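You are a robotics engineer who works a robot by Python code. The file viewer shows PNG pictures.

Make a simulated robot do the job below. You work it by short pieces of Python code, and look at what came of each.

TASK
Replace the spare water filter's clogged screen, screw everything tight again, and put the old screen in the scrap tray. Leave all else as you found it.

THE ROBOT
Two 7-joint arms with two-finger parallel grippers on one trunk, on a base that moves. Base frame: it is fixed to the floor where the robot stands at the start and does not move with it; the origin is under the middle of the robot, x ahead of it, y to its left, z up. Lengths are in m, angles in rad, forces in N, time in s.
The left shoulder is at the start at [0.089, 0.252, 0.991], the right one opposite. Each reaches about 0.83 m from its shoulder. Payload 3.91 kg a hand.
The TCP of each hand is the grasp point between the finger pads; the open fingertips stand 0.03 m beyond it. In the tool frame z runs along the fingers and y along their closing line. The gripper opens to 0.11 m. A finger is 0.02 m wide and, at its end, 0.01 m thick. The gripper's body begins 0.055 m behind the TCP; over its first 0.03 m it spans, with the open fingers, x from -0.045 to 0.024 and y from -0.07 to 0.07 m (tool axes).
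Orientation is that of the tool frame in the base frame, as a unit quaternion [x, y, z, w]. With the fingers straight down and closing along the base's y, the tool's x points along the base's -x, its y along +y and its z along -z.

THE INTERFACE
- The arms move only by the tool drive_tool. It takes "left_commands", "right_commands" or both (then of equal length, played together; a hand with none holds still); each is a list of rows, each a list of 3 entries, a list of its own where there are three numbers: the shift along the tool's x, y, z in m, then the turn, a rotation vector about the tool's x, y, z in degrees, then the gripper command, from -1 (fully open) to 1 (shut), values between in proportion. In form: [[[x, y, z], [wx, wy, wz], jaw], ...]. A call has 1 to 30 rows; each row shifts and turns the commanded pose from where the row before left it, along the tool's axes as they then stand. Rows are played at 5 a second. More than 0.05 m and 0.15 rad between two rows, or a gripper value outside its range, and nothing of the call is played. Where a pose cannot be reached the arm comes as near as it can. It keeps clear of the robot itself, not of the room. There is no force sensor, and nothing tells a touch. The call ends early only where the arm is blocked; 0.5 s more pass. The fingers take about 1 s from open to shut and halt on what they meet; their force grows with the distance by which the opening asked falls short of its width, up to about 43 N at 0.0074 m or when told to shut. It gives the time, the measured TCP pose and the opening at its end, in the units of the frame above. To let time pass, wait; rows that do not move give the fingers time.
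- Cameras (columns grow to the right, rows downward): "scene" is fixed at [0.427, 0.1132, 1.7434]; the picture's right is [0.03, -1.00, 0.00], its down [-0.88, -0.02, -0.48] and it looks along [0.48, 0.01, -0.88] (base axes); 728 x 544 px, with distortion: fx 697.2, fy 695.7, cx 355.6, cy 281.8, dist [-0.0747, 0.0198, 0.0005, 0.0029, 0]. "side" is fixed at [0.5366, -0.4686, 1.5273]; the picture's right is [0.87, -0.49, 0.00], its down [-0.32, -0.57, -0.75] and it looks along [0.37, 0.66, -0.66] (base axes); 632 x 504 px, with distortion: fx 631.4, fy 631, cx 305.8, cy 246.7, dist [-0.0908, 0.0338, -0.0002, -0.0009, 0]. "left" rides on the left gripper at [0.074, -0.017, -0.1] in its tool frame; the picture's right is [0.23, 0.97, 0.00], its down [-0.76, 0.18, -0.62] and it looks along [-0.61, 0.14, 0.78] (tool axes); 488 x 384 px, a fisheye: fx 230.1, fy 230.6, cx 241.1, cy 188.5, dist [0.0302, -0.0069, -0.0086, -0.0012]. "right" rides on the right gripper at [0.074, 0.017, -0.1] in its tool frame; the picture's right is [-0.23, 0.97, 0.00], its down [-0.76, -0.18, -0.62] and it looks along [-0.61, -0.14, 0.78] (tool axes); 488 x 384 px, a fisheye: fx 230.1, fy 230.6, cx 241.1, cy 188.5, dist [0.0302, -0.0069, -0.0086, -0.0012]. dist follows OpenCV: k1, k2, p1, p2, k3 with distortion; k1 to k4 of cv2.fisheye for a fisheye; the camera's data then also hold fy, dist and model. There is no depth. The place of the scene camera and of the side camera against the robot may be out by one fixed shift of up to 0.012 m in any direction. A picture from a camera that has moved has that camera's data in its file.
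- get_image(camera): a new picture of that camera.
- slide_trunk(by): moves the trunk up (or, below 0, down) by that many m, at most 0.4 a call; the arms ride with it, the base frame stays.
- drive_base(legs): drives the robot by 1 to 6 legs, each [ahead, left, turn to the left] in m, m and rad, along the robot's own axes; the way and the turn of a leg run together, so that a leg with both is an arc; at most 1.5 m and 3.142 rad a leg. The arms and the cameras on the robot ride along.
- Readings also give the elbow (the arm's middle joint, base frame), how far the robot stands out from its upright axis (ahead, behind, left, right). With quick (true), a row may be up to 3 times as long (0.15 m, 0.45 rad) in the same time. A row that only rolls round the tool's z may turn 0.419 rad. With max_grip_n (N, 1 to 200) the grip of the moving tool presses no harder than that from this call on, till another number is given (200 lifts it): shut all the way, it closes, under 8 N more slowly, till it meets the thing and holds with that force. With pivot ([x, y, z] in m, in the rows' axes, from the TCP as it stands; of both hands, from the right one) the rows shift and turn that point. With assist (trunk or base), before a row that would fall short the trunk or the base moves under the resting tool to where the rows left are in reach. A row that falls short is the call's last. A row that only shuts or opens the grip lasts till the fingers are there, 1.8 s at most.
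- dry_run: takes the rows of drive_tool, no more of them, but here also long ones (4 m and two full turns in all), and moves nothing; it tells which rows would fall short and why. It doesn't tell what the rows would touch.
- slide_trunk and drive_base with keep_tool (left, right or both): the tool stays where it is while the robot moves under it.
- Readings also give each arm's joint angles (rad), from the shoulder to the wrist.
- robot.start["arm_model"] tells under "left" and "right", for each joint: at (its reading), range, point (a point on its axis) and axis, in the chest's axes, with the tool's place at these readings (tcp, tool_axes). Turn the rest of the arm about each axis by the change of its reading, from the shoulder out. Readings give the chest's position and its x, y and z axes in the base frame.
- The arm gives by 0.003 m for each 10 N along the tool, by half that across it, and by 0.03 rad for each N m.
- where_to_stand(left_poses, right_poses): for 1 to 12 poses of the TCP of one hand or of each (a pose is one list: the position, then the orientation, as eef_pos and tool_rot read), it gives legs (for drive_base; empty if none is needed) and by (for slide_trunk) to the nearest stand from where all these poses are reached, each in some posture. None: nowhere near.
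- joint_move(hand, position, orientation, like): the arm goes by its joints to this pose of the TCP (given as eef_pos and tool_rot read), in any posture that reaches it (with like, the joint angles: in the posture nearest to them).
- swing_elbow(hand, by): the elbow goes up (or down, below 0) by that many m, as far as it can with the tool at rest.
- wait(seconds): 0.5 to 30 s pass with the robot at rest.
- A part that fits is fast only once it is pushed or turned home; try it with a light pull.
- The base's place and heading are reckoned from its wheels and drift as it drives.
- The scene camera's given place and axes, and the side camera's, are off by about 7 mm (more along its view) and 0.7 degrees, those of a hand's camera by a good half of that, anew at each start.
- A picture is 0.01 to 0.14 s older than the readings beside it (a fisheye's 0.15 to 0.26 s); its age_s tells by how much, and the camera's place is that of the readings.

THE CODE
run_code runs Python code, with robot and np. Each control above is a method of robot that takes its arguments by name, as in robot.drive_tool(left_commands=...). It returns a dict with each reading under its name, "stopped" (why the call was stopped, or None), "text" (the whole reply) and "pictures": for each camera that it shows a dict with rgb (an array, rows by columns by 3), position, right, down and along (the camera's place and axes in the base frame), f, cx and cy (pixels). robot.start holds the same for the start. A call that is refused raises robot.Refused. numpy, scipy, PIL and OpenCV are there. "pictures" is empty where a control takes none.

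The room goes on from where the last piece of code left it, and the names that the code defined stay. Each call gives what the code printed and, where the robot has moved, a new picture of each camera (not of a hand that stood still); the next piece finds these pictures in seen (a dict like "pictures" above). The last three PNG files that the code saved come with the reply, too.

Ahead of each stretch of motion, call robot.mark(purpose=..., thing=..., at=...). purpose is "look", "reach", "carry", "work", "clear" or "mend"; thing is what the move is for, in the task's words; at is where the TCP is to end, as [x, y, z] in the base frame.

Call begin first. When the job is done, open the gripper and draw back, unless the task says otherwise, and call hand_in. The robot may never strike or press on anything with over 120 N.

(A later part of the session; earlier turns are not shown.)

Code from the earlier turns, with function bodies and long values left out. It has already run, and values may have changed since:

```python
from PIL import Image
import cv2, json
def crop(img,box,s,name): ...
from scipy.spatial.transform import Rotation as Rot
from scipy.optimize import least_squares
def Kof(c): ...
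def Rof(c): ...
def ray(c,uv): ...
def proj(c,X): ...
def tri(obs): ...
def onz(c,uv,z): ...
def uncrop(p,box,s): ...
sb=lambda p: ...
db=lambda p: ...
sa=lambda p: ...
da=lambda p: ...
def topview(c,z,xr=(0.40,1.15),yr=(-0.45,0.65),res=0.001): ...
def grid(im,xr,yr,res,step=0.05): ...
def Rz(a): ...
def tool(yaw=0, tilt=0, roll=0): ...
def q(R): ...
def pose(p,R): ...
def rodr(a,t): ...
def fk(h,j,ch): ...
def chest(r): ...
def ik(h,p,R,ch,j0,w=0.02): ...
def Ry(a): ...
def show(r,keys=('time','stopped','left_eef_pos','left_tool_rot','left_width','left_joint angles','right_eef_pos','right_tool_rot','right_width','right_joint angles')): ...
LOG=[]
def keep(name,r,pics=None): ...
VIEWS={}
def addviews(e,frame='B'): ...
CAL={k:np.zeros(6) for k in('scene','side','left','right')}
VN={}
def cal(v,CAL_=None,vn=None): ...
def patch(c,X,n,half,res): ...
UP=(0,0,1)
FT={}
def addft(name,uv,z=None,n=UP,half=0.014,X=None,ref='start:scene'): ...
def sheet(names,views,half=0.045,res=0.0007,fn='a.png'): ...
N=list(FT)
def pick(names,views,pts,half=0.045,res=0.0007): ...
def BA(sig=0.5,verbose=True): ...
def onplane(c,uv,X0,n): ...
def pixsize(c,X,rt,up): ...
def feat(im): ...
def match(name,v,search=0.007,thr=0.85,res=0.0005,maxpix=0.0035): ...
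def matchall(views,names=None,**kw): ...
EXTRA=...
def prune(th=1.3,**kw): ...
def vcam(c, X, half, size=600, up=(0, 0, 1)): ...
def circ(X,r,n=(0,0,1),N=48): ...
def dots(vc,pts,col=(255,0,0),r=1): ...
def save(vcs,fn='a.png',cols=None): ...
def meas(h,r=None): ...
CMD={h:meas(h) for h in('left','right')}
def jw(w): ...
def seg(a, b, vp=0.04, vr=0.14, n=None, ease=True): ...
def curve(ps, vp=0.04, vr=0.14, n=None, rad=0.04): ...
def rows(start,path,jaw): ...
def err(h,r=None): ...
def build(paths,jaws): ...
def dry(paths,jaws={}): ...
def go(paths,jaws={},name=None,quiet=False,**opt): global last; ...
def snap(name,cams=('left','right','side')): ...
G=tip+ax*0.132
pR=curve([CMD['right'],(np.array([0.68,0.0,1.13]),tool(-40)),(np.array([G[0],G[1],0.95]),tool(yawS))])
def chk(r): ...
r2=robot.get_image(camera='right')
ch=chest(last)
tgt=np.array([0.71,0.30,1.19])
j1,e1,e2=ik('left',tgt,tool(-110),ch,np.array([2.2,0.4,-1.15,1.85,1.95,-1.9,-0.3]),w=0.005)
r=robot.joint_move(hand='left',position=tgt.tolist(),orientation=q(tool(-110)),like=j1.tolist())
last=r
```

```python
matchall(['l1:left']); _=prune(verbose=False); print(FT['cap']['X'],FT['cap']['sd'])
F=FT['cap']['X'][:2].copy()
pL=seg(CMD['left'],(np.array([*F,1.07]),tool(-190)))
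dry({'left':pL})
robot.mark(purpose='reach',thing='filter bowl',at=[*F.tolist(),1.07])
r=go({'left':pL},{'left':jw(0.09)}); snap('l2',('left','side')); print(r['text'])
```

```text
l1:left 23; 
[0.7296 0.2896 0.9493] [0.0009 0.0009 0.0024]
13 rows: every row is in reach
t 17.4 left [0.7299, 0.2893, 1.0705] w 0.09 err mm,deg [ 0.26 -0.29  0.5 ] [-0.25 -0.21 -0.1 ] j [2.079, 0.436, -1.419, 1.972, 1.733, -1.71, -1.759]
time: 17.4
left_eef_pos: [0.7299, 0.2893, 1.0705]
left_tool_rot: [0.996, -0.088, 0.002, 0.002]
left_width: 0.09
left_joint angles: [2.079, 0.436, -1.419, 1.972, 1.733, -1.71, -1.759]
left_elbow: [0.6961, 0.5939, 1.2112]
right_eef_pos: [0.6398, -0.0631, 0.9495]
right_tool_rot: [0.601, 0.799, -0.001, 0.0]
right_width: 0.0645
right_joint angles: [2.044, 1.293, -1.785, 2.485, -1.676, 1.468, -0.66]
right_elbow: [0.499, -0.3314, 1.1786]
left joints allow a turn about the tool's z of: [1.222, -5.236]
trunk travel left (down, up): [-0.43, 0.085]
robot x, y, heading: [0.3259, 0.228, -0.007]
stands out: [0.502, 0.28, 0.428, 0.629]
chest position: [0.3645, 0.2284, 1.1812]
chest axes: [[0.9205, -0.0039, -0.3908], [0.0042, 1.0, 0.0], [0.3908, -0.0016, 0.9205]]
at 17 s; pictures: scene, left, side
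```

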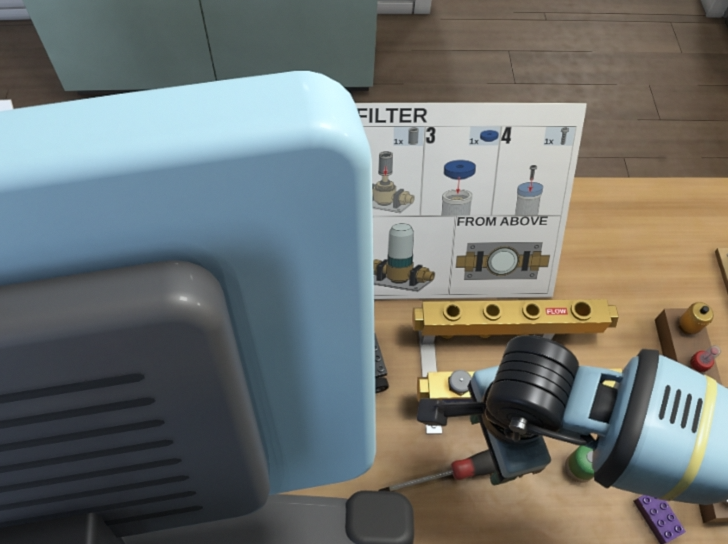

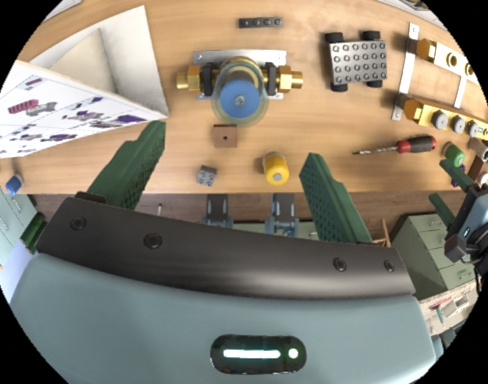

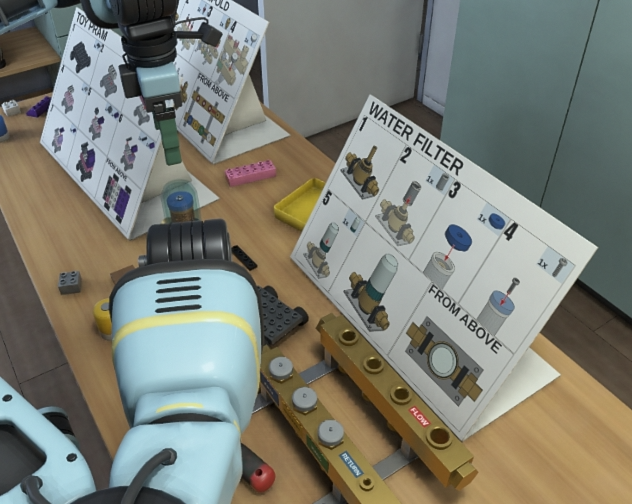

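```python
matchall(['l2:left']); _=prune()
vs=['start:scene','start:side','drive:left','drive:right','l1:left','l2:left']
sheet(['cap','block','pNR','pNL','tip','yellow'],vs,half=0.025,res=0.00025)
```

```text
l2:left 3; 
scene [ 0.0096  0.0146 -0.0084  0.0008  0.0132 -0.014 ] +- [0.0025 0.0028 0.0022 0.0028 0.0026 0.0021]
side [-0.0075  0.0136 -0.0147 -0.003   0.0015  0.011 ] +- [0.0027 0.003  0.0025 0.0027 0.0025 0.0022]
left [ 0.0021  0.0043  0.001  -0.0055  0.0043  0.0055] +- [0.0012 0.0014 0.0015 0.0023 0.0026 0.0022]
right [-0.001  -0.0003  0.0022 -0.0006 -0.0002  0.0038] +- [0.0009 0.0014 0.0016 0.0025 0.0022 0.002 ]
A [-0.0092 -0.0003 -0.0004 -0.0002  0.0007 -0.0033] +- [0.0019 0.0017 0.0008 0.0017 0.0018 0.0026]
block [0.6243 0.3079 0.8172] [0.0006 0.0006 0.0022] 9
yellow [0.5733 0.2167 0.855 ] [0.0007 0.0009 0.0022] 5
green [ 0.6476 -0.2119  0.855 ] [0.0014 0.0017 0.0022] 4
cap [0.7305 0.289  0.9482] [0.0008 0.0009 0.0023] 3
m1 [ 0.7313 -0.038   0.9006] [0.0011 0.0012 0.0022] 4
m2 [ 0.7333 -0.0915  0.8995] [0.0011 0.0013 0.0023] 4
m3 [ 0.7366 -0.1461  0.9009] [0.0013 0.0015 0.0022] 3
ret [ 0.7398 -0.1886  0.8843] [0.0013 0.0016 0.0022] 3
flow [ 0.8431 -0.1767  0.8843] [0.0014 0.0016 0.0022] 4
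f1 [ 0.6975 -0.0126  0.8066] [0.0009 0.0011 0.0022] 7
f2 [ 0.7067 -0.1834  0.8065] [0.0013 0.0017 0.0022] 3
black [0.8145 0.2614 0.8062] [0.0009 0.0008 0.0024] 5
new [ 0.6842 -0.313   0.8623] [0.0016 0.0023 0.003 ] 3
pink [0.9284 0.4704 0.8231] [0.0029 0.0026 0.0055] 2
tip [0.6074 0.0552 0.8092] [0.0009 0.0011 0.0026] 3
pNR [0.702  0.2266 0.8093] [0.0009 0.001  0.0025] 2
pNL [0.6955 0.3476 0.8094] [0.0009 0.001  0.0025] 2
{'start:scene': (67, 0.2), 'start:right': (5, 0.51), 'start:left': (1, 0.22), 'start:side': (60, 0.24), 'up:right': (10, 0.38), 'up:left': (10, 0.14), 'drive:right': (27, 0.31), 'drive:left': (11, 0.19), 'r1:right': (6, 0.53), 'l1:left': (23, 0.18), 'l2:left': (3, 0.43)}
outliers []
at 17 s; pictures: a.png
```

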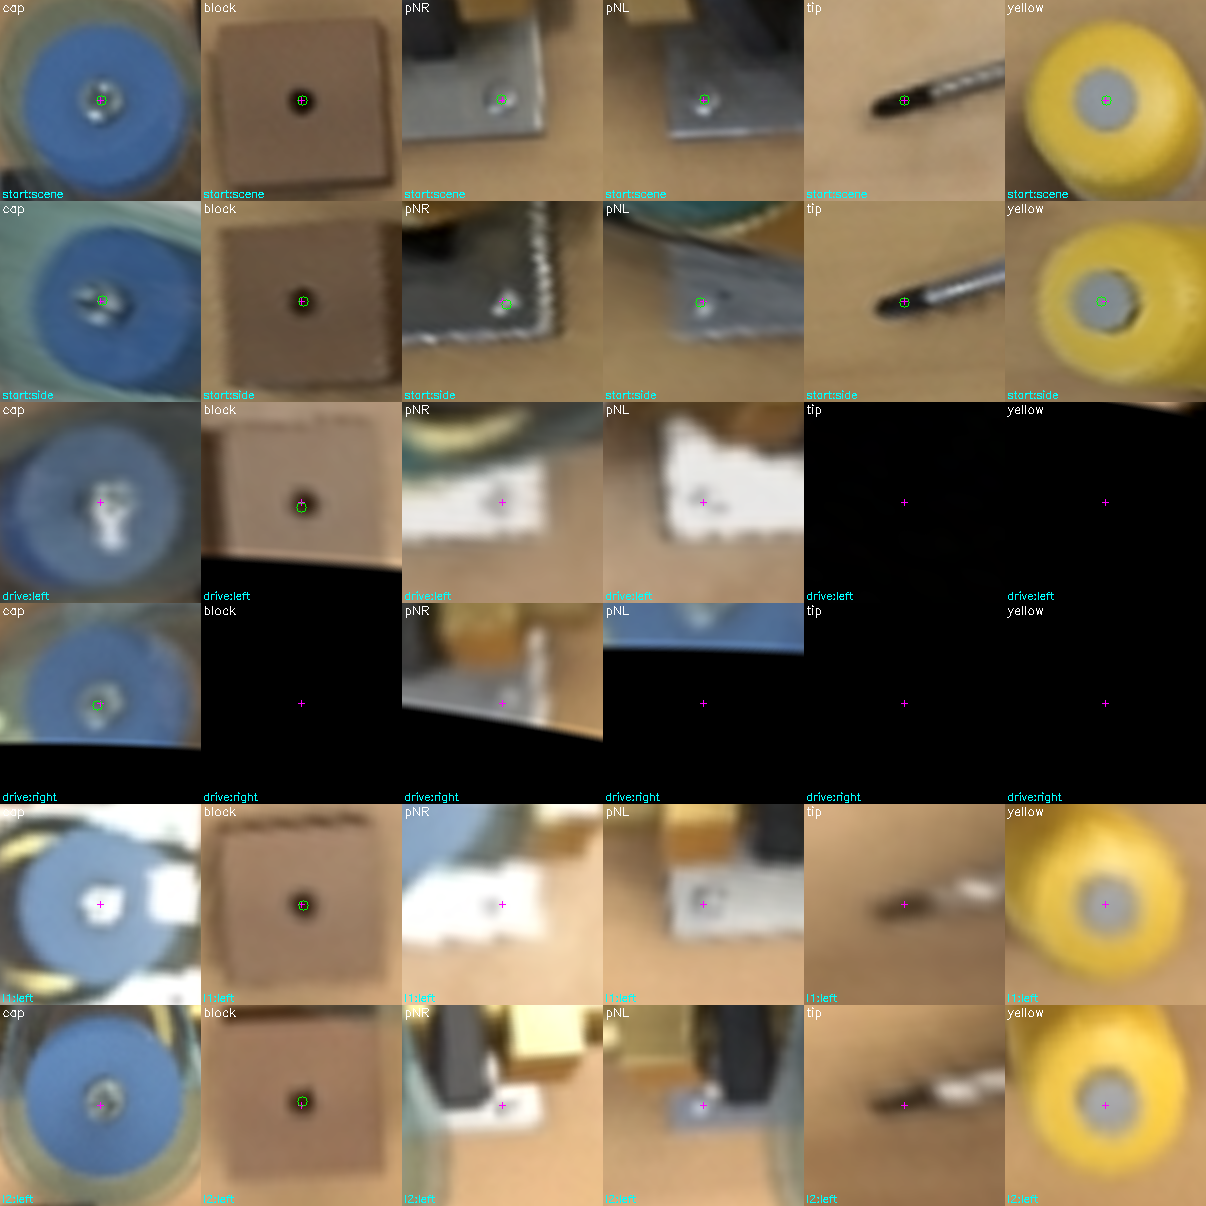

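```python
pick(['cap','block','pNR','pNL','tip','yellow'],vs,[(102,905),(103,1102),(1108,907),(1108,1100),(510,1104),(702,1105)],half=0.025,res=0.00025)
_=prune(verbose=False); print(FT['cap']['X'],FT['cap']['sd'],CAL['left'],CAL['right'])
NOM={}
def toolpose_from_cam(v):
    v=VIEWS[v]; h=v['cam']; pc,Rc=NOM[h]; R=Rof(v['c'])@Rc.T; return v['c']['position']-R@pc,R
for h in('left','right'):
    acc=[]
    for v in VIEWS.values():
        if v['cam']==h and 'r' in v: p,R=meas(h,v['r']); acc.append((R.T@(v['c']['position']-p),R.T@Rof(v['c'])))
    for e in LOG: p,R=meas(h,e['r']); c=e['pics'][h]; acc.append((R.T@(c['position']-p),R.T@Rof(c)))
    print(h,np.array([a[0] for a in acc])); NOM[h]=(np.mean([a[0] for a in acc],0),Rot.from_matrix([a[1] for a in acc]).mean().as_matrix()); print(NOM[h])
def intool(v):
    V=VIEWS[v]; h=V['cam']; pc,Rc=NOM[h]; d=CAL[h]; c=dict(V['c']); R=Rc@Rot.from_rotvec(d[3:]).as_matrix()
    c.update(position=pc+Rc@d[:3],right=R[:,0],down=R[:,1],along=R[:,2]); return c
out=[]
for v,w in(('l2:left',0.09),('r1:right',0.0645)):
    for s_ in(-1,1):
        vc=vcam(intool(v),[0,s_*w/2,0.015],0.03,600,up=(1,0,0))
        for x in(-0.01,0.01): dots(vc,[[x,s_*w/2,z] for z in np.arange(-0.02,0.0301,0.002)])
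        dots(vc,[[x,s_*w/2,0.03] for x in np.arange(-0.01,0.0101,0.002)]); dots(vc,[[0.01,s_*(w/2+y),0.03] for y in np.arange(0,0.0101,0.002)],(255,255,0))
        out.append(vc)
save(out,cols=2)
```

```text
[0.7306 0.2885 0.9481] [0.0005 0.0006 0.0021] [ 0.0018  0.0047  0.0012 -0.0049  0.0046  0.0061] [-0.0013 -0.0001  0.0024 -0.0004 -0.0007  0.0041]
left [[ 0.0741 -0.0172 -0.1005]
 [ 0.072  -0.0169 -0.0999]
 [ 0.0736 -0.0169 -0.0997]
 [ 0.0737 -0.0172 -0.1   ]
 [ 0.0753 -0.0165 -0.0997]]
(array([ 0.0737, -0.0169, -0.1   ]), array([[ 0.2267, -0.7612, -0.6076],
       [ 0.974 ,  0.1783,  0.14  ],
       [ 0.0018, -0.6235,  0.7818]]))
right [[ 0.0736  0.0182 -0.1028]
 [ 0.0739  0.0172 -0.1   ]
 [ 0.0729  0.0177 -0.1009]
 [ 0.0751  0.0187 -0.1011]]
(array([ 0.0739,  0.0179, -0.1012]), array([[-0.2276, -0.7616, -0.6068],
       [ 0.9738, -0.1767, -0.1435],
       [ 0.0021, -0.6235,  0.7818]]))
at 17 s; pictures: a.png
```

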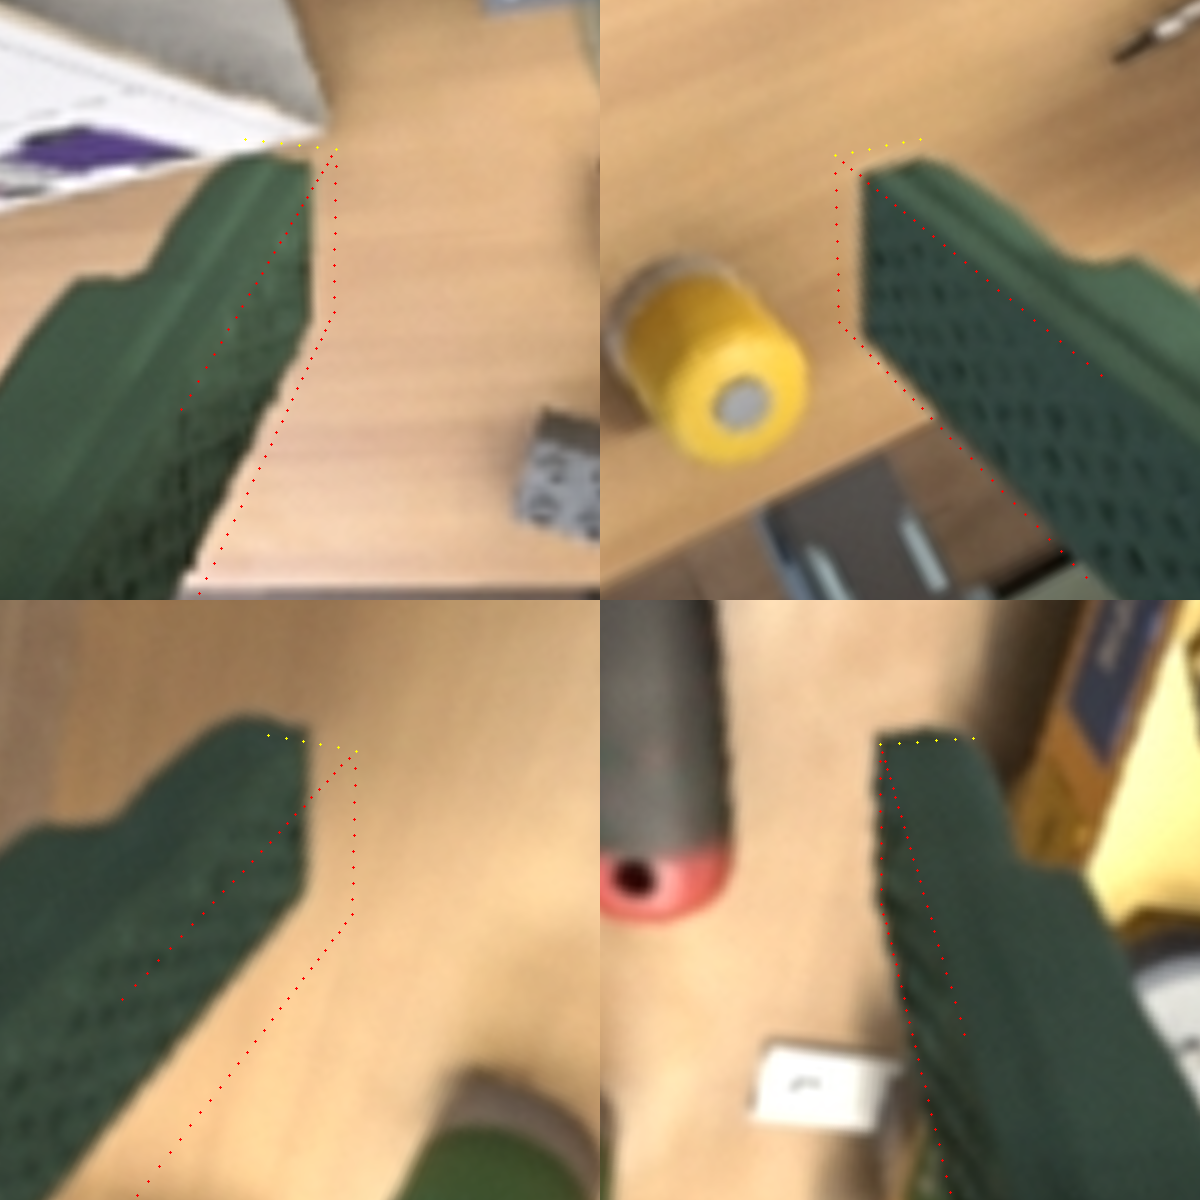

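```python
for e in LOG:
    for h in('left','right'): 
        k=e['name']+':'+h
        if k in VIEWS: VIEWS[k]['r']=e['r']
pc={'left':np.array([0.074,-0.017,-0.1]),'right':np.array([0.074,0.017,-0.1])}
for h in('left','right'): NOM[h]=(pc[h],NOM[h][1])
for k,v in VIEWS.items():
    if v['cam'] in pc:
        h=v['cam']; p,R=meas(h,v['r']); p2,R2=toolpose_from_cam(k); p3,R3,_,_=fk(h,v['r'][h+'_joint angles'],chest(v['r']))
        print(k.ljust(12),'cam-eef',((p2-p)*1e3).round(1),np.degrees(Rot.from_matrix(R2@R.T).as_rotvec()).round(2),' fk-eef',((p3-p)*1e3).round(1),np.degrees(Rot.from_matrix(R3@R.T).as_rotvec()).round(2),'VN',VN.get(k,np.zeros(6)).round(4))
for i in range(2):
    c=robot.get_image(camera='right')['pictures']['right']; print(c['position'],c['along'])
```

```text
start:right  cam-eef [ 0.   0.2 -0. ] [-0.01  0.05  0.05]  fk-eef [-0.  -1.   1.1] [-0.21  0.02  0.04] VN [-0.     -0.      0.0001  0.0002 -0.0006  0.0006]
start:left   cam-eef [ 0.6 -0.  -0.2] [-0.01 -0.07 -0.06]  fk-eef [ 0.6 -0.6  1.1] [-0.03 -0.09 -0.02] VN [-0.     -0.     -0.      0.0002 -0.0001  0.0001]
up:right     cam-eef [0.9 0.4 0.8] [-0.03  0.06 -0.19]  fk-eef [ 1.7 -0.3  0.7] [-0.23  0.05 -0.05] VN [ 0.      0.     -0.     -0.0003  0.0003 -0.0003]
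up:left      cam-eef [ 0.4 -0.1  0.1] [ 0.03 -0.07 -0.02]  fk-eef [0.6 0.1 0. ] [-0.14 -0.05 -0.01] VN [ 0.     -0.     -0.      0.0001  0.0003  0.0001]
drive:right  cam-eef [-0.9  1.6  1.2] [-0.1  -0.08  0.12]  fk-eef [-0.9  0.2  0.6] [-0.12 -0.07  0.03] VN [-0.0001 -0.0001  0.0001  0.0006 -0.0009  0.0005]
drive:left   cam-eef [-1.4  0.5 -0.4] [ 0.04  0.11 -0.05]  fk-eef [-0.6  1.  -0.4] [ 0.02  0.1  -0.03] VN [-0.      0.      0.     -0.0003  0.0002 -0.0003]
r1:right     cam-eef [ 1.5 -0.1  2.8] [ 0.   -0.14  0.02]  fk-eef [-0.3  0.  -0.4] [-0.    0.06  0.02] VN [ 0.0001  0.0001 -0.0001 -0.0006  0.0012 -0.0005]
l1:left      cam-eef [0.1 0.1 0.5] [-0.01 -0.06  0.11]  fk-eef [2.1 0.9 0.2] [0.09 0.07 0.02] VN [ 0.0001 -0.     -0.0001  0.0005  0.0006  0.0006]
l2:left      cam-eef [-1.9  0.4 -0.2] [ 0.1  -0.03  0.03]  fk-eef [ 0.5 -0.2 -0.6] [ 0.09 -0.09 -0.  ] VN [-0.0001  0.0001  0.0001 -0.0009 -0.0007 -0.0002]
[0.6349 0.014  1.0513] [ 0.0312 -0.6241 -0.7808]
[0.6349 0.014  1.0513] [ 0.0312 -0.6241 -0.7808]
at 17 s; pictures: none, as the robot has not moved
```

```python
for h,sg in(('left',-1),('right',1)):
    a=np.array([-0.074,-sg*0.0172,0.0951]); a/=np.linalg.norm(a); rt=np.cross(a,[0,0,-1.]); rt/=np.linalg.norm(rt); rt*=np.sign(rt[1]); NOM[h]=(pc[h],np.array([rt,np.cross(a,rt),a]).T)
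print(NOM)
def fused(h,r,c=None):
    p,R=meas(h,r); p3,R3,_,_=fk(h,r[h+'_joint angles'],chest(r)); ps=[p,p3]; Rs=[R,R3]; w=[0.65,0.35]; wr=[0.5,0.5]
    if c is not None:
        R2=Rof(c)@NOM[h][1].T; ps.append(c['position']-R2@NOM[h][0]); Rs.append(R2); w=[0.56,0.24,0.2]; wr=[0.35,0.35,0.3]
    return np.array(w)@np.array(ps),Rot.from_matrix(Rs).mean(wr).as_matrix()
def fuseview(k):
    v=VIEWS[k]; h=v['cam']
    if h not in pc: return
    v.setdefault('raw',v['c']); p,R=fused(h,v['r'],v['raw']); v['tool']=(p,R); Rc=R@NOM[h][1]
    v['c']=dict(v['raw'],position=p+R@NOM[h][0],right=Rc[:,0],down=Rc[:,1],along=Rc[:,2]); v['R0']=Rc
for k in VIEWS: fuseview(k)
def snap(name,cams=('left','right','side')):
    for k in cams:
        r=robot.get_image(camera=k); VIEWS[name+':'+k]=dict(c=r['pictures'][k],cam=k,frame='B',r={a:b for a,b in last.items() if a!='pictures'}); fuseview(name+':'+k)
def intool(v,C=None):
    V=VIEWS[v]; h=V['cam']; p0,Rc=NOM[h]; d=(C or CAL)[h]; c=dict(V['c']); R=Rc@Rot.from_rotvec(d[3:]).as_matrix()
    c.update(position=p0+Rc@d[:3],right=R[:,0],down=R[:,1],along=R[:,2]); return c
from scipy.ndimage import map_coordinates, gaussian_filter1d
def edge(img,uv,nrm,rng=4.0,sign=0,chan=None):
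    t=np.arange(-rng-1.5,rng+1.5001,0.1); pts=uv[None]+t[:,None]*nrm[None]
    im=img.astype(float) if chan is None else chan[...,None]
    pr=np.stack([map_coordinates(im[...,i],[pts[:,1],pts[:,0]],order=1) for i in range(im.shape[2])],1)
    g=gaussian_filter1d(pr,5,axis=0,order=1)*10; m=np.linalg.norm(g,axis=1) if sign==0 else sign*g.sum(1)
    m[abs(t)>rng]=0; i=m.argmax(); lo=hi=i
    while lo>0 and m[lo-1]>0.5*m[i]: lo-=1
    while hi<len(t)-1 and m[hi+1]>0.5*m[i]: hi+=1
    w=m[lo:hi+1]-0.5*m[i]; return uv+nrm*(t[lo:hi+1]@w)/max(w.sum(),1e-9),m[i]
CAL['fing']=np.array([0.005,0,0,0,0,0.])
def fpts(w,g):
    out=[]
    for s_ in(-1,1):
        y=s_*(w+g[0])/2; hw=0.01+g[1]
        out+=[([x,y,0.03],[1,0,0],[0,-s_,0]) for x in(-0.006,-0.002,0.002,0.006)]
        out+=[([-hw,y,z],[0,0,1],[0,-s_,0]) for z in(0.024,0.016,0.008,0.0,-0.008)]
        out+=[([hw,y+s_*d,0.03],[0,1,0],[1,0,0]) for d in(0.0025,0.004)]
    return [np.array(a,float) for a in zip(*out)]
FE={}
def fingeredges(v,rng=3.5):
    V=VIEWS[v]; c=intool(v); w=V['r'][V['cam']+'_width']; X,T,O=fpts(w,CAL['fing']); uv=proj(c,X); t=proj(c,X+T*1e-3)-uv; o=proj(c,X+O*1e-3)-uv
    n=np.stack([-t[:,1],t[:,0]],1); n/=np.linalg.norm(n,axis=1)[:,None]; n*=np.sign((n*o).sum(1))[:,None]
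    E=[edge(c['rgb'],a,b,rng,sign=1) for a,b in zip(uv,n)]; FE[v]=(w,np.array([e[0] for e in E]),n,np.array([e[1]>60 for e in E]))
def fres(C,det=False):
    out={}
    for v,(w,uv,n,ok) in FE.items(): out[v]=(((proj(intool(v,C),fpts(w,C['fing'])[0])-uv)*n).sum(1))[ok]
    if det: return out
    e=np.concatenate(list(out.values()))/0.5; return e/np.sqrt(np.sqrt(1+(e/1.0)**2))
import inspect
def BA(sig=0.5,verbose=True):
    cams=list(CAL); fs=[k for k in FT if len(FT[k]['obs'])>=2]
    hv=[v for v in VIEWS if VIEWS[v]['cam'] in('left','right') and any(v in FT[k]['obs'] for k in fs)]
    byv={v:[i for i,k in enumerate(fs) if v in FT[k]['obs']] for v in VIEWS}; byv={v:i for v,i in byv.items() if i}
    uvs={v:np.array([FT[fs[i]]['obs'][v] for i in ii]) for v,ii in byv.items()}
    x0=np.r_[np.concatenate([CAL[k] for k in cams]),np.concatenate([VN.get(v,np.zeros(6)) for v in hv]),np.concatenate([FT[k]['X'] for k in fs])]
    pr={'scene':[.012]*3+[.012]*3,'side':[.012]*3+[.012]*3,'left':[.0025]*3+[.005]*3,'right':[.0025]*3+[.005]*3,'A':[.015,.015,.001,.002,.002,.02],'fing':[.005,.001,1,1,1,1]}
    pv=np.array([.0005]*3+[.0012]*3); nc=6*len(cams); nv=6*len(hv)
    def un(x): return {k:x[6*i:6*i+6] for i,k in enumerate(cams)},{v:x[nc+6*i:nc+6*i+6] for i,v in enumerate(hv)},x[nc+nv:].reshape(-1,3)
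    memo={}
    def f(x,det=False):
        C,vn,X=un(x); out=[]; dd={}
        for v,ii in byv.items():
            key=(v,C[VIEWS[v]['cam']].tobytes(),C['A'].tobytes(),vn[v].tobytes() if v in vn else 0,X[ii].tobytes())
            if key not in memo:
                e0=proj(cal(VIEWS[v],C,vn.get(v)),X[ii])-uvs[v]; e=e0/sig
                n=np.linalg.norm(e,axis=1,keepdims=True); memo[key]=(e0,(e/np.sqrt(np.sqrt(1+(n/2)**2))).ravel())
            dd[v]=memo[key][0]; out.append(memo[key][1])
        if det: return dd
        out+=[C[k]/np.array(pr[k]) for k in cams]+[vn[v]/pv for v in hv]
        for g in EXTRA: out.append(g(C,vn,dict(zip(fs,X))))
        key=x[:nc].tobytes()
        if key not in memo: memo[key]=fres(C)
        out.append(memo[key])
        return np.concatenate(out)
    s=least_squares(f,x0,x_scale=0.001,method='trf',max_nfev=10,ftol=1e-5)
    C,vn,X=un(s.x); CAL.update({k:v.copy() for k,v in C.items()}); VN.update({k:v.copy() for k,v in vn.items()})
    sd=np.sqrt(np.diag(np.linalg.inv(s.jac.T@s.jac))); Cs,_,Xs=un(sd)
    for i,k in enumerate(fs): FT[k]['X']=X[i].copy(); FT[k]['sd']=Xs[i]
    if verbose:
        for k in cams: print(k,CAL[k],'+-',Cs[k])
        for k in fs:
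            if not k.startswith('_'): print(k,FT[k]['X'],FT[k]['sd'],len(FT[k]['obs']))
        dd=f(s.x,True); print({v:(len(e),round(float(np.sqrt((e**2).sum(1).mean())),2)) for v,e in dd.items()})
    return f(s.x,True),byv,fs
for v in VIEWS:
    if VIEWS[v]['cam'] in pc: fingeredges(v,5)
_=BA(verbose=False)
for v in FE: fingeredges(v,2.5)
_=BA()
for v,e in fres(CAL,True).items(): print(v,e.round(1))
```

```text
{'left': (array([ 0.074, -0.017, -0.1  ]), array([[ 0.2264, -0.761 , -0.608 ],
       [ 0.974 ,  0.1769,  0.1413],
       [ 0.    , -0.6242,  0.7813]])), 'right': (array([ 0.074,  0.017, -0.1  ]), array([[-0.2264, -0.761 , -0.608 ],
       [ 0.974 , -0.1769, -0.1413],
       [-0.    , -0.6242,  0.7813]]))}
scene [ 0.0114  0.0118 -0.0043 -0.0021  0.0117 -0.0164] +- [0.0023 0.0025 0.0014 0.0027 0.0024 0.0012]
side [-0.001   0.0156 -0.0127 -0.0044 -0.0026  0.0116] +- [0.0021 0.0025 0.0018 0.0026 0.002  0.0018]
left [ 0.0015  0.0026  0.0044 -0.0035  0.0085  0.0003] +- [0.0003 0.0002 0.0006 0.0015 0.0016 0.0009]
right [ 0.0026  0.0009  0.0073  0.0042 -0.0012 -0.0004] +- [0.0003 0.0003 0.0006 0.0021 0.0019 0.0009]
A [-0.0088 -0.0021 -0.      0.0001  0.0003 -0.007 ] +- [0.0018 0.0016 0.0008 0.0017 0.0017 0.0025]
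fing [ 0.0028 -0.0002  0.     -0.      0.     -0.    ] +- [0.0004 0.0001 1.     1.     1.     1.    ]
block [0.6258 0.307  0.8129] [0.0006 0.0006 0.0013] 9
yellow [0.5752 0.2154 0.8508] [0.0006 0.0006 0.0011] 7
green [ 0.6506 -0.2132  0.8508] [0.0009 0.0012 0.0012] 4
cap [0.7324 0.2883 0.9441] [0.0005 0.0005 0.0011] 5
m1 [ 0.7344 -0.039   0.8953] [0.0007 0.0009 0.0013] 4
m2 [ 0.7365 -0.0926  0.8943] [0.0008 0.001  0.0014] 4
m3 [ 0.74   -0.1474  0.8956] [0.0009 0.0011 0.0013] 3
ret [ 0.7433 -0.19    0.8788] [0.0008 0.0011 0.0013] 3
flow [ 0.8467 -0.1778  0.8788] [0.0009 0.0011 0.0013] 4
f1 [ 0.7    -0.0139  0.8016] [0.0006 0.0007 0.0013] 7
f2 [ 0.7098 -0.1846  0.8015] [0.0009 0.0013 0.0014] 3
black [0.8168 0.2614 0.8004] [0.0008 0.0007 0.0016] 5
new [ 0.6875 -0.3144  0.858 ] [0.0012 0.0018 0.0024] 3
pink [0.9311 0.4716 0.8158] [0.0028 0.0026 0.0051] 2
tip [0.6096 0.0541 0.8043] [0.0007 0.0009 0.0018] 3
pNR [0.7036 0.225  0.8052] [0.0007 0.0008 0.0014] 3
pNL [0.6967 0.3471 0.8052] [0.0006 0.0007 0.0014] 3
{'start:scene': (67, 0.24), 'start:right': (5, 0.42), 'start:left': (1, 0.18), 'start:side': (60, 0.24), 'up:right': (10, 0.37), 'up:left': (10, 0.16), 'drive:right': (27, 0.35), 'drive:left': (11, 0.17), 'r1:right': (6, 0.84), 'l1:left': (25, 0.26), 'l2:left': (7, 0.41)}
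start:right [ 0.1  0.1  0.3  0.   0.2  0.3  0.1  0.2 -0.1  0.3  0.2  0.   0.2  0.1 -0.   0.1  0.2  0.2  0.1  0.2  0.1 -0.2]
start:left [-0.1  0.   0.1  0.   0.2  0.   0.1 -0.   0.   0.1 -0.2  0.1  0.  -0.2 -0.2 -0.1]
up:right [ 0.  -0.1  0.2 -0.1  0.3  0.1 -0.1  0.1 -0.   0.1  0.1  0.1 -0.   0.1  0.1 -0.2]
up:left [-0.1  0.1  0.2  0.2  0.  -0.   0.1 -0.1  0.  -0.2  0.1 -0.   0.   0.1 -2.3  0.4  0.4  0.1 -0.2  0.2 -0.3]
drive:right [ 0.2  0.   0.3 -0.2  0.3  0.3  0.1  0.3  0.   0.   0.1  0.   0.1  0.1  0.2  0.1 -0.1]
drive:left [-0.2  0.1  0.2  0.1  0.  -0.   0.   0.   0.   0.1 -0.2  0.2 -0.   0.3  0.2 -0.  -0.   0.3 -0.2]
r1:right [-0.3 -0.1 -0.2 -0.5 -0.   0.  -0.  -0.1 -0.2  0.3 -0.2 -0.7 -0.6 -0.5 -0.6 -0.3 -0.4  0.1 -0.2]
l1:left [ 0.1 -0.8 -0.1  0.1 -0.   0.   0.1 -0.2  0.1 -0.2 -0.1 -0.3  0.3 -0. ]
l2:left [-0.2 -0.1 -0.1 -0.1 -0.5 -0.5 -0.2 -0.1 -0.2 -0.5 -1.2 -0.1 -0.1 -0.   0.  -0.2 -0.2  0.1 -0.1]
at 17 s; pictures: none, as the robot has not moved
```

```python
def fpts(w,g):
    out=[]; zt=0.03+g[2]*0.003
    for s_ in(-1,1):
        y=s_*(w+g[0])/2; hw=0.01+g[1]
        out+=[([x,y,zt],[1,0,0],[0,-s_,0]) for x in(-0.006,-0.002,0.002,0.006)]
        out+=[([-hw,y,z],[0,0,1],[0,-s_,0]) for z in(0.024,0.016,0.008,0.0,-0.008)]
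        out+=[([hw,y+s_*d,zt],[0,1,0],[1,0,0]) for d in(0.0025,0.004)]
    return [np.array(a,float) for a in zip(*out)]
dd,byv,fs=BA()
for v in('r1:right','l2:left','start:right'): print(v,[(fs[i],e.round(1).tolist()) for i,e in zip(byv[v],dd[v])])
```

```text
scene [ 0.0115  0.0106 -0.0065 -0.0022  0.0117 -0.0164] +- [0.0023 0.0026 0.0019 0.0027 0.0024 0.0012]
side [-0.0009  0.0138 -0.0144 -0.0044 -0.0026  0.0117] +- [0.0021 0.0027 0.0021 0.0026 0.002  0.0018]
left [ 0.0015  0.0043  0.0026 -0.0033  0.0086  0.0003] +- [0.0003 0.001  0.0012 0.0015 0.0016 0.0009]
right [ 0.0026  0.0026  0.0055  0.0042 -0.0014 -0.0005] +- [0.0003 0.001  0.0012 0.0021 0.0019 0.0009]
A [-0.0089 -0.0021 -0.      0.0002  0.0003 -0.007 ] +- [0.0018 0.0016 0.0008 0.0017 0.0017 0.0025]
fing [ 0.0026 -0.0003 -0.9016  0.     -0.     -0.    ] +- [0.0004 0.0001 0.5131 1.     1.     1.    ]
block [0.6258 0.307  0.8153] [0.0006 0.0006 0.0019] 9
yellow [0.5752 0.2153 0.8532] [0.0006 0.0006 0.0018] 7
green [ 0.6506 -0.2133  0.8532] [0.0009 0.0012 0.0018] 4
cap [0.7324 0.2883 0.9466] [0.0005 0.0005 0.0018] 5
m1 [ 0.7344 -0.0391  0.8977] [0.0007 0.0009 0.0019] 4
m2 [ 0.7365 -0.0927  0.8967] [0.0008 0.001  0.002 ] 4
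m3 [ 0.74   -0.1475  0.898 ] [0.0009 0.0011 0.0019] 3
ret [ 0.7433 -0.1901  0.8812] [0.0008 0.0011 0.0019] 3
flow [ 0.8467 -0.1779  0.8812] [0.0009 0.0012 0.0019] 4
f1 [ 0.7   -0.014  0.804] [0.0006 0.0007 0.0019] 7
f2 [ 0.7098 -0.1848  0.8039] [0.0009 0.0013 0.0019] 3
black [0.8168 0.2614 0.8028] [0.0008 0.0007 0.0021] 5
new [ 0.6875 -0.3145  0.8605] [0.0012 0.0018 0.0028] 3
pink [0.9312 0.4716 0.818 ] [0.0028 0.0026 0.0053] 2
tip [0.6096 0.054  0.8067] [0.0007 0.0009 0.0023] 3
pNR [0.7036 0.2249 0.8076] [0.0007 0.0008 0.002 ] 3
pNL [0.6967 0.347  0.8077] [0.0006 0.0007 0.002 ] 3
{'start:scene': (67, 0.24), 'start:right': (5, 0.42), 'start:left': (1, 0.18), 'start:side': (60, 0.25), 'up:right': (10, 0.37), 'up:left': (10, 0.16), 'drive:right': (27, 0.35), 'drive:left': (11, 0.17), 'r1:right': (6, 0.84), 'l1:left': (25, 0.26), 'l2:left': (7, 0.4)}
r1:right [('f1', [-0.1, 0.1]), ('f2', [0.2, 0.5]), ('_w12', [1.2, -0.2]), ('_w23', [1.1, -0.4]), ('_w24', [0.3, 0.1]), ('_w32', [0.6, -0.8])]
l2:left [('block', [-0.1, 0.3]), ('yellow', [-0.3, 0.4]), ('cap', [-0.0, -0.2]), ('f1', [-0.4, -0.1]), ('pNR', [-0.4, 0.1]), ('pNL', [0.2, -0.2]), ('_w32', [-0.3, 0.4])]
start:right [('block', [-0.3, 0.0]), ('yellow', [0.0, 0.2]), ('green', [0.3, -0.2]), ('f1', [-0.3, -0.6]), ('f2', [-0.3, -0.1])]
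at 17 s; pictures: none, as the robot has not moved
```

```python
F=np.array([0.7318,0.2884]); ZB=0.930
pL=seg(CMD['left'],(np.array([*F,ZB]),tool(-252)))
dry({'left':pL})
robot.mark(purpose='reach',thing='filter bowl',at=[*F.tolist(),ZB])
r=go({'left':pL},{'left':jw(0.078)}); snap('l3',('left','side')); print(r['text'])
```

```text
10 rows: every row is in reach
t 19.8 left [0.733, 0.2892, 0.9302] w 0.0781 err mm,deg [1.2 0.8 0.2] [ 0.03 -0.16 -0.02] j [1.883, 0.443, -1.611, 1.986, 1.452, -1.532, -2.848]
time: 19.8
left_eef_pos: [0.733, 0.2892, 0.9302]
left_tool_rot: [0.809, -0.588, 0.001, -0.001]
left_width: 0.0781
left_joint angles: [1.883, 0.443, -1.611, 1.986, 1.452, -1.532, -2.848]
left_elbow: [0.6962, 0.5943, 1.1356]
right_eef_pos: [0.6399, -0.0631, 0.9495]
right_tool_rot: [0.601, 0.799, -0.001, 0.0]
right_width: 0.0645
right_joint angles: [2.063, 1.299, -1.77, 2.494, -1.656, 1.48, -0.66]
right_elbow: [0.5007, -0.3391, 1.1698]
left joints allow a turn about the tool's z of: [0.175, -5.934]
trunk travel left (down, up): [-0.43, 0.085]
robot x, y, heading: [0.326, 0.228, -0.007]
stands out: [0.467, 0.28, 0.426, 0.629]
chest position: [0.3664, 0.2295, 1.1748]
chest axes: [[0.9158, -0.0039, -0.4015], [0.0042, 1.0, 0.0], [0.4015, -0.0017, 0.9159]]
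at 20 s; pictures: scene, left, side
```

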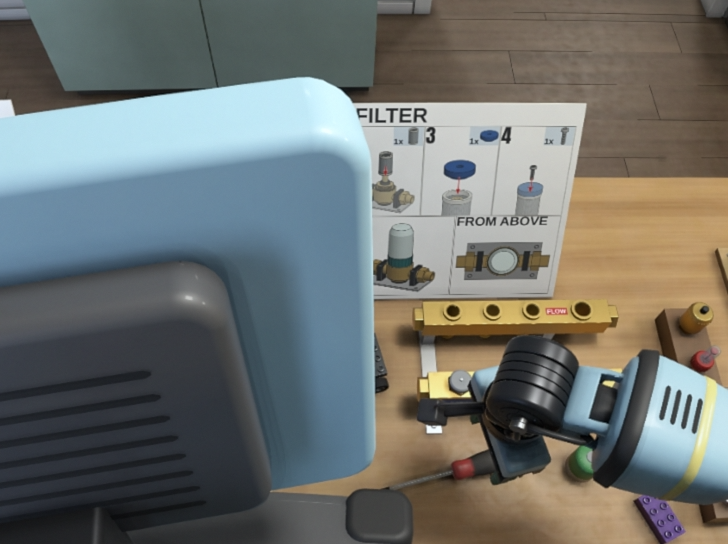

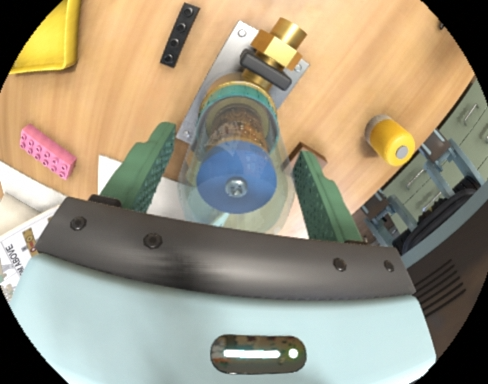

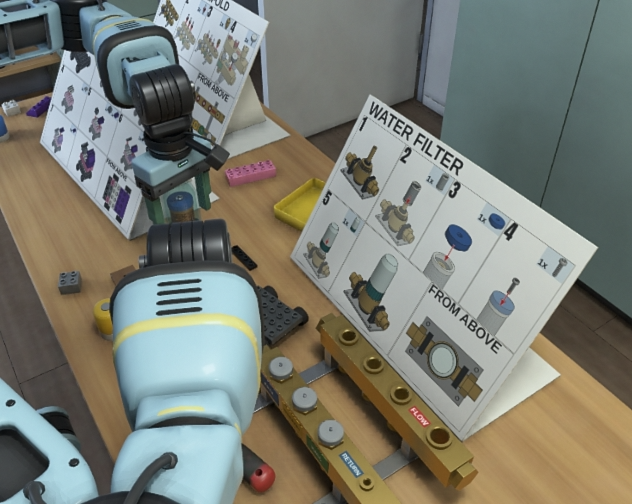

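```python
fingeredges('l3:left',2.5); matchall(['l3:left'])
vs=['start:scene','l2:left','l3:left']
sheet(['cap','pNR','black','yellow'],vs,half=0.025,res=0.000167)
im,_,_=patch(cal('l3:left'),FT['cap']['X'],UP,0.008,0.00002); Image.fromarray(im).save('b.png')
crop(VIEWS['l3:left']['c']['rgb'],(140,10,340,250),4,'c.png')
```

```text
l3:left 0;
at 20 s; pictures: a.png, b.png, c.png
```

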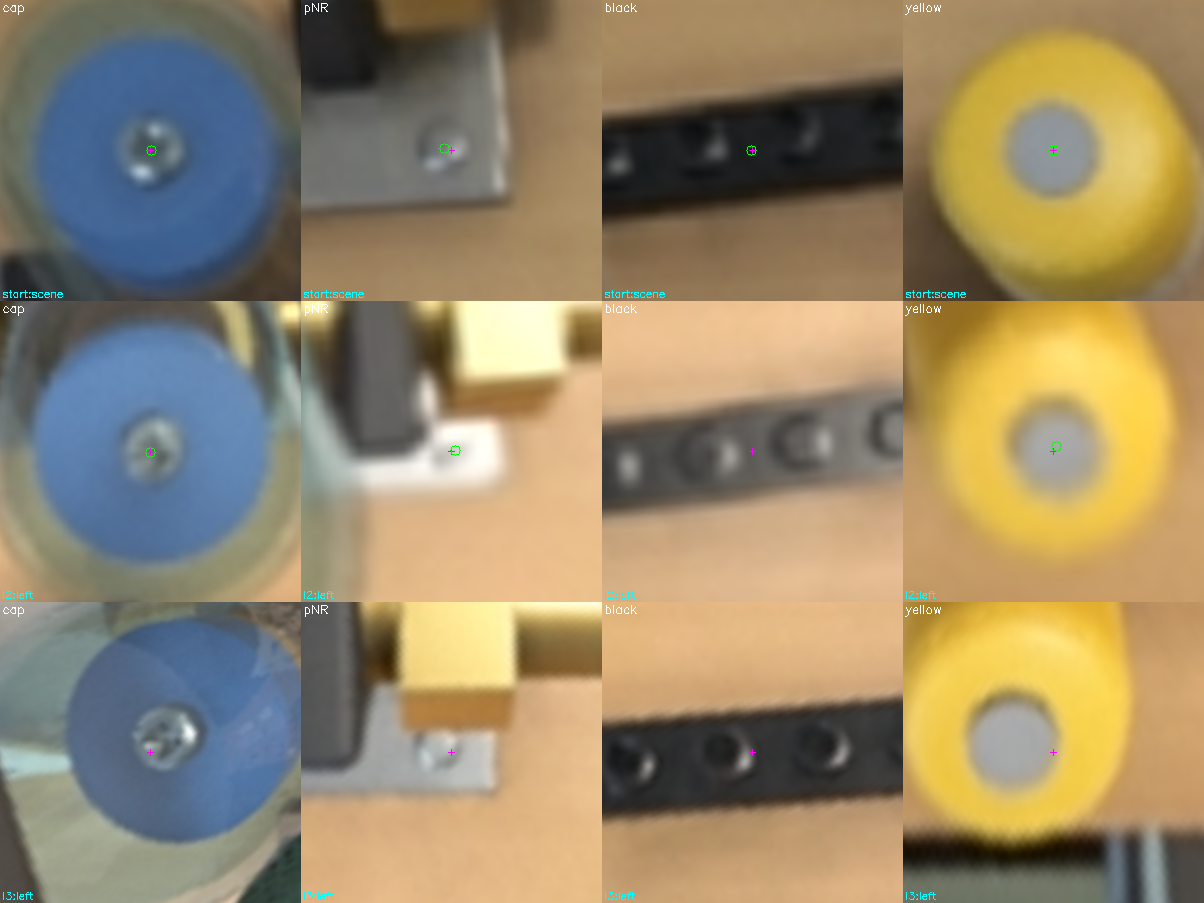

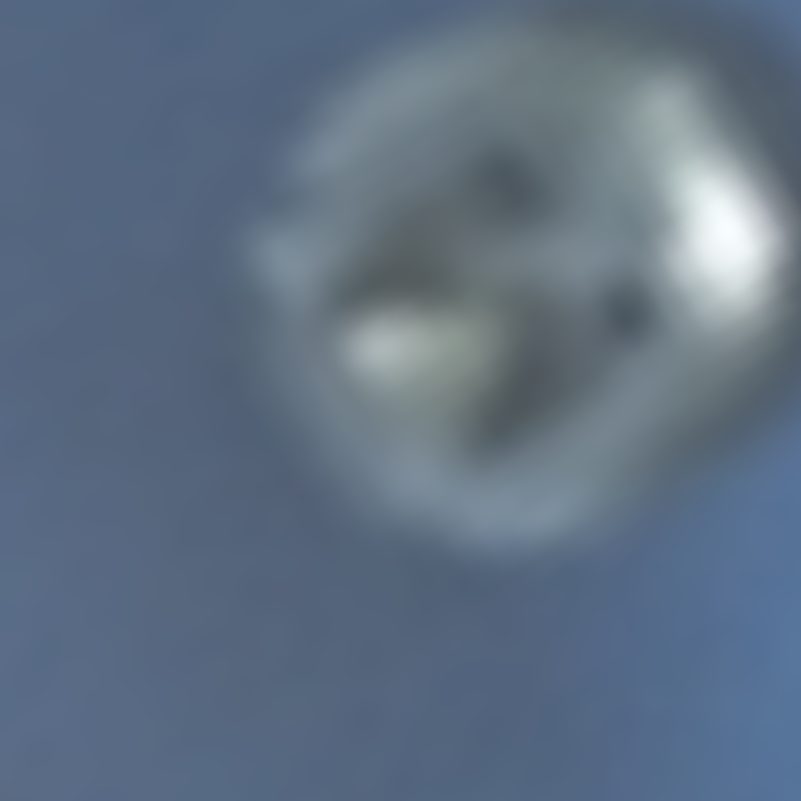

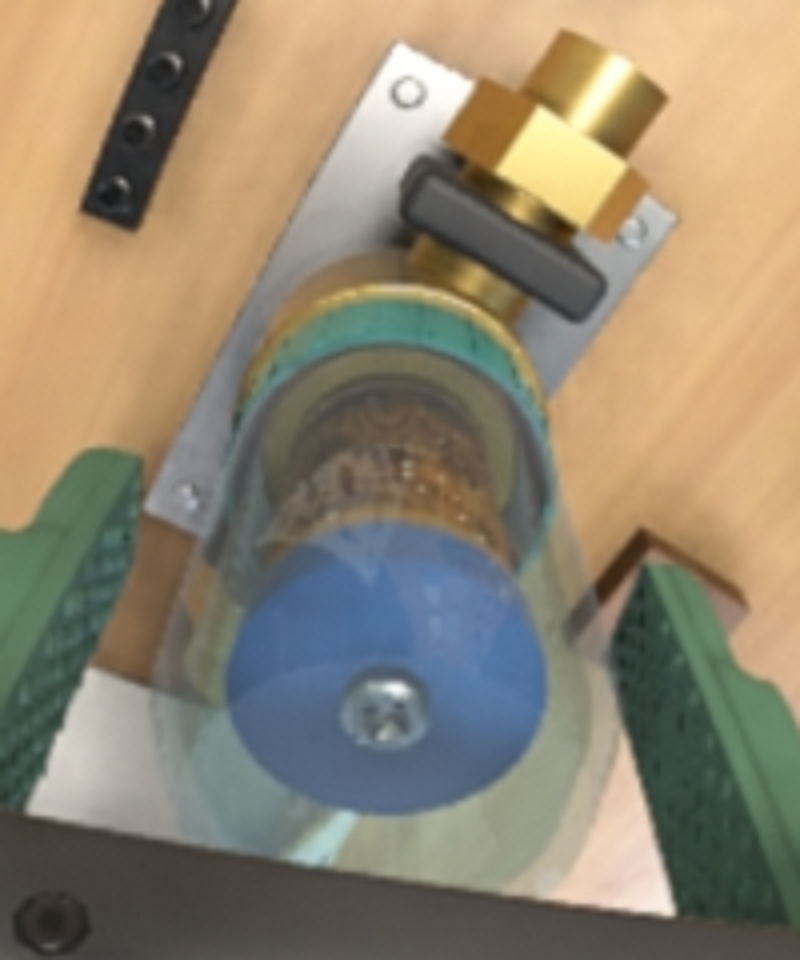

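```python
a=VIEWS['l3:left']['raw']; b=seen['left']; c=robot.get_image(camera='left')['pictures']['left']
for x in(a,b,c): print(x['position'],x['along'],x['age_s'])
def flow(a,b):
    ga,gb=[cv2.cvtColor(x['rgb'],cv2.COLOR_RGB2GRAY) for x in(a,b)]
    p=np.array([[178,35],[402,153],[242,33],[236,188],[48,150]],np.float32).reshape(-1,1,2); p2,s,e=cv2.calcOpticalFlowPyrLK(ga,gb,p,None,winSize=(15,15)); return (p2-p).reshape(-1,2).round(2).tolist()
print(flow(a,b)); print(flow(b,c))
```

```text
[0.7707 0.2226 1.0301] [-0.32    0.5349 -0.782 ] 0.241
[0.7707 0.2226 1.0301] [-0.32    0.5349 -0.782 ] 0.241
[0.7707 0.2226 1.0301] [-0.32    0.5349 -0.782 ] 0.241
[[0.09000000357627869, 0.07000000029802322], [0.1599999964237213, 0.0], [-0.09000000357627869, 0.07999999821186066], [-0.0, 0.17000000178813934], [-0.07999999821186066, -0.6299999952316284]]
[[-0.05000000074505806, -0.03999999910593033], [-0.10000000149011612, -0.009999999776482582], [0.019999999552965164, 0.029999999329447746], [0.0, -0.09000000357627869], [0.029999999329447746, 0.3199999928474426]]
at 20 s; pictures: none, as the robot has not moved
```

```python
def lagvec(v,dp,dw):
    # camera-frame 6-vector for a tool step dp (m), dw (rad), base axes
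    V=VIEWS[v]; R=V['R0']; arm=V['c']['position']-V['tool'][0]; return np.r_[R.T@(np.array(dp)+np.cross(dw,arm)),R.T@np.array(dw)]
PV=np.array([.0005]*3+[.0012]*3); WV={}
def setlag(v,dp,dw):
    l=lagvec(v,dp,np.array(dw,float)); WV[v]=np.linalg.cholesky(np.linalg.inv(np.diag(PV**2)+np.outer(l,l))).T
setlag('l3:left',[0,0,0.008],[0,0,0.062]); setlag('l2:left',[-0.0004,0.0002,0.0025],[0,0,0.03])
setlag('r1:right',(pR[-2][0]-pR[-1][0])*0.7,Rot.from_matrix(pR[-2][1]@pR[-1][1].T).as_rotvec()*0.7)
WV['l1:left']=np.diag(1/(PV*1.5))
for v in('up:left','up:right'): setlag(v,[0,0,0.002],[0,0,0])
for v in('drive:left','drive:right'): setlag(v,[0.002,0.0014,0],[0,0,0])
def BA(sig=0.5,verbose=True):
    cams=list(CAL); fs=[k for k in FT if len(FT[k]['obs'])>=2]
    hv=[v for v in VIEWS if VIEWS[v]['cam'] in('left','right') and any(v in FT[k]['obs'] for k in fs)]
    byv={v:[i for i,k in enumerate(fs) if v in FT[k]['obs']] for v in VIEWS}; byv={v:i for v,i in byv.items() if i}
    uvs={v:np.array([FT[fs[i]]['obs'][v] for i in ii]) for v,ii in byv.items()}
    x0=np.r_[np.concatenate([CAL[k] for k in cams]),np.concatenate([VN.get(v,np.zeros(6)) for v in hv]),np.concatenate([FT[k]['X'] for k in fs])]
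    pr={'scene':[.012]*3+[.012]*3,'side':[.012]*3+[.012]*3,'left':[.0025,.0025,.0035]+[.005]*3,'right':[.0025,.0025,.0035]+[.005]*3,'A':[.015,.015,.001,.002,.002,.02],'fing':[.005,.001,1,1,1,1]}
    nc=6*len(cams); nv=6*len(hv); W0=np.diag(1/PV)
    def un(x): return {k:x[6*i:6*i+6] for i,k in enumerate(cams)},{v:x[nc+6*i:nc+6*i+6] for i,v in enumerate(hv)},x[nc+nv:].reshape(-1,3)
    memo={}
    def f(x,det=False):
        C,vn,X=un(x); out=[]; dd={}
        for v,ii in byv.items():
            key=(v,C[VIEWS[v]['cam']].tobytes(),C['A'].tobytes(),vn[v].tobytes() if v in vn else 0,X[ii].tobytes())
            if key not in memo:
                e0=proj(cal(VIEWS[v],C,vn.get(v)),X[ii])-uvs[v]; e=e0/sig
                n=np.linalg.norm(e,axis=1,keepdims=True); memo[key]=(e0,(e/np.sqrt(np.sqrt(1+(n/2)**2))).ravel())
            dd[v]=memo[key][0]; out.append(memo[key][1])
        if det: return dd
        out+=[C[k]/np.array(pr[k]) for k in cams]+[WV.get(v,W0)@vn[v] for v in hv]
        for g in EXTRA: out.append(g(C,vn,dict(zip(fs,X))))
        key=x[:nc].tobytes()
        if key not in memo: memo[key]=fres(C)
        out.append(memo[key])
        return np.concatenate(out)
    s=least_squares(f,x0,x_scale=0.001,method='trf',max_nfev=14,ftol=1e-5)
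    C,vn,X=un(s.x); CAL.update({k:v.copy() for k,v in C.items()}); VN.update({k:v.copy() for k,v in vn.items()})
    sd=np.sqrt(np.diag(np.linalg.inv(s.jac.T@s.jac))); Cs,_,Xs=un(sd)
    for i,k in enumerate(fs): FT[k]['X']=X[i].copy(); FT[k]['sd']=Xs[i]
    if verbose:
        for k in cams: print(k,CAL[k],'+-',Cs[k])
        for k in fs:
            if not k.startswith('_'): print(k,FT[k]['X'],FT[k]['sd'],len(FT[k]['obs']))
        dd=f(s.x,True); print({v:(len(e),round(float(np.sqrt((e**2).sum(1).mean())),2)) for v,e in dd.items()})
    return f(s.x,True),byv,fs
pick(['cap','pNR','black','yellow'],vs,[(164,738),(437,750),(1013,744),(773,753)],half=0.025,res=0.000167)
FT['pNL']['obs']['l3:left']=np.array(uncrop((188,495),(140,10),4)) if False else FT['pNL']['obs'].get('l3:left',None)
if FT['pNL']['obs']['l3:left'] is None: del FT['pNL']['obs']['l3:left']
_=BA(); print({v:VN[v].round(4).tolist() for v in('l2:left','l3:left','r1:right')})
```

```text
scene [ 0.0122  0.0113 -0.0029 -0.0015  0.01   -0.0175] +- [0.0024 0.0027 0.0021 0.0027 0.0025 0.0013]
side [-0.0026  0.0125 -0.0097 -0.0048 -0.0018  0.0095] +- [0.0022 0.0028 0.0022 0.0027 0.0021 0.002 ]
left [ 0.0016  0.0035  0.0041 -0.004   0.0078 -0.0001] +- [0.0003 0.0011 0.0014 0.0016 0.0016 0.0009]
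right [ 0.0025  0.0018  0.007   0.0032 -0.0007  0.0003] +- [0.0003 0.0011 0.0014 0.0022 0.0019 0.0009]
A [-0.0082 -0.0023  0.     -0.0002  0.0003 -0.0048] +- [0.0018 0.0016 0.0008 0.0017 0.0018 0.0026]
fing [ 0.002  -0.0003 -0.6136 -0.      0.      0.    ] +- [0.0004 0.0001 0.5697 1.     1.     1.    ]
block [0.6265 0.3071 0.8153] [0.0006 0.0006 0.002 ] 9
yellow [0.576  0.2156 0.8536] [0.0006 0.0006 0.0019] 8
green [ 0.6518 -0.2114  0.8536] [0.001  0.0012 0.0019] 4
cap [0.7326 0.2883 0.9464] [0.0004 0.0004 0.0019] 6
m1 [ 0.7348 -0.0376  0.8987] [0.0007 0.0008 0.0021] 4
m2 [ 0.7368 -0.0909  0.8978] [0.0008 0.001  0.0021] 4
m3 [ 0.7405 -0.1455  0.899 ] [0.0009 0.0011 0.0021] 3
ret [ 0.7437 -0.1877  0.8824] [0.0009 0.0012 0.0021] 3
flow [ 0.8466 -0.1754  0.8824] [0.0009 0.0012 0.0021] 4
f1 [ 0.7003 -0.0129  0.8049] [0.0006 0.0007 0.0021] 7
f2 [ 0.711  -0.1835  0.805 ] [0.0009 0.0012 0.0021] 3
black [0.8171 0.2616 0.8036] [0.0007 0.0006 0.0023] 6
new [ 0.6888 -0.312   0.8607] [0.0012 0.0019 0.0029] 3
pink [0.9304 0.4714 0.8188] [0.0028 0.0026 0.0054] 2
tip [0.6105 0.0548 0.8078] [0.0008 0.0008 0.0024] 3
pNR [0.7044 0.226  0.8076] [0.0005 0.0006 0.0021] 4
pNL [0.6971 0.347  0.8077] [0.0007 0.0007 0.0021] 3
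{'start:scene': (67, 0.18), 'start:right': (5, 0.51), 'start:left': (1, 0.22), 'start:side': (60, 0.23), 'up:right': (10, 0.36), 'up:left': (10, 0.1), 'drive:right': (27, 0.31), 'drive:left': (11, 0.14), 'r1:right': (6, 0.32), 'l1:left': (25, 0.25), 'l2:left': (7, 0.46), 'l3:left': (4, 0.36)}
{'l2:left': [-0.0003, -0.0002, 0.0001, -0.0001, -0.0021, 0.0012], 'l3:left': [-0.0022, 0.0029, -0.0038, 0.0, 0.0246, -0.0297], 'r1:right': [0.0002, 0.0015, -0.004, 0.0001, 0.0083, -0.0095]}
at 20 s; pictures: none, as the robot has not moved
```

```python
def grip(h,g,hold=0,**kw): return go({h:[CMD[h]]*(1+hold)},{h:g},**kw)
robot.mark(purpose='reach',thing='filter bowl',at=[*F.tolist(),ZB])
r=grip('left',1.0); snap('l4',('left','side'))
print(fused('left',r))
```

```text
t 20.8 left [0.732, 0.2883, 0.9291] w 0.0557 err mm,deg [ 0.2 -0.1 -0.9] [-0.07 -0.09 -0.34] j [1.883, 0.443, -1.611, 1.99, 1.452, -1.532, -2.847]
(array([0.7323, 0.2886, 0.9289]), array([[ 0.3042, -0.9526,  0.0016],
       [-0.9526, -0.3042, -0.0005],
       [ 0.0009, -0.0014, -1.    ]]))
at 21 s; pictures: scene, left, side
```

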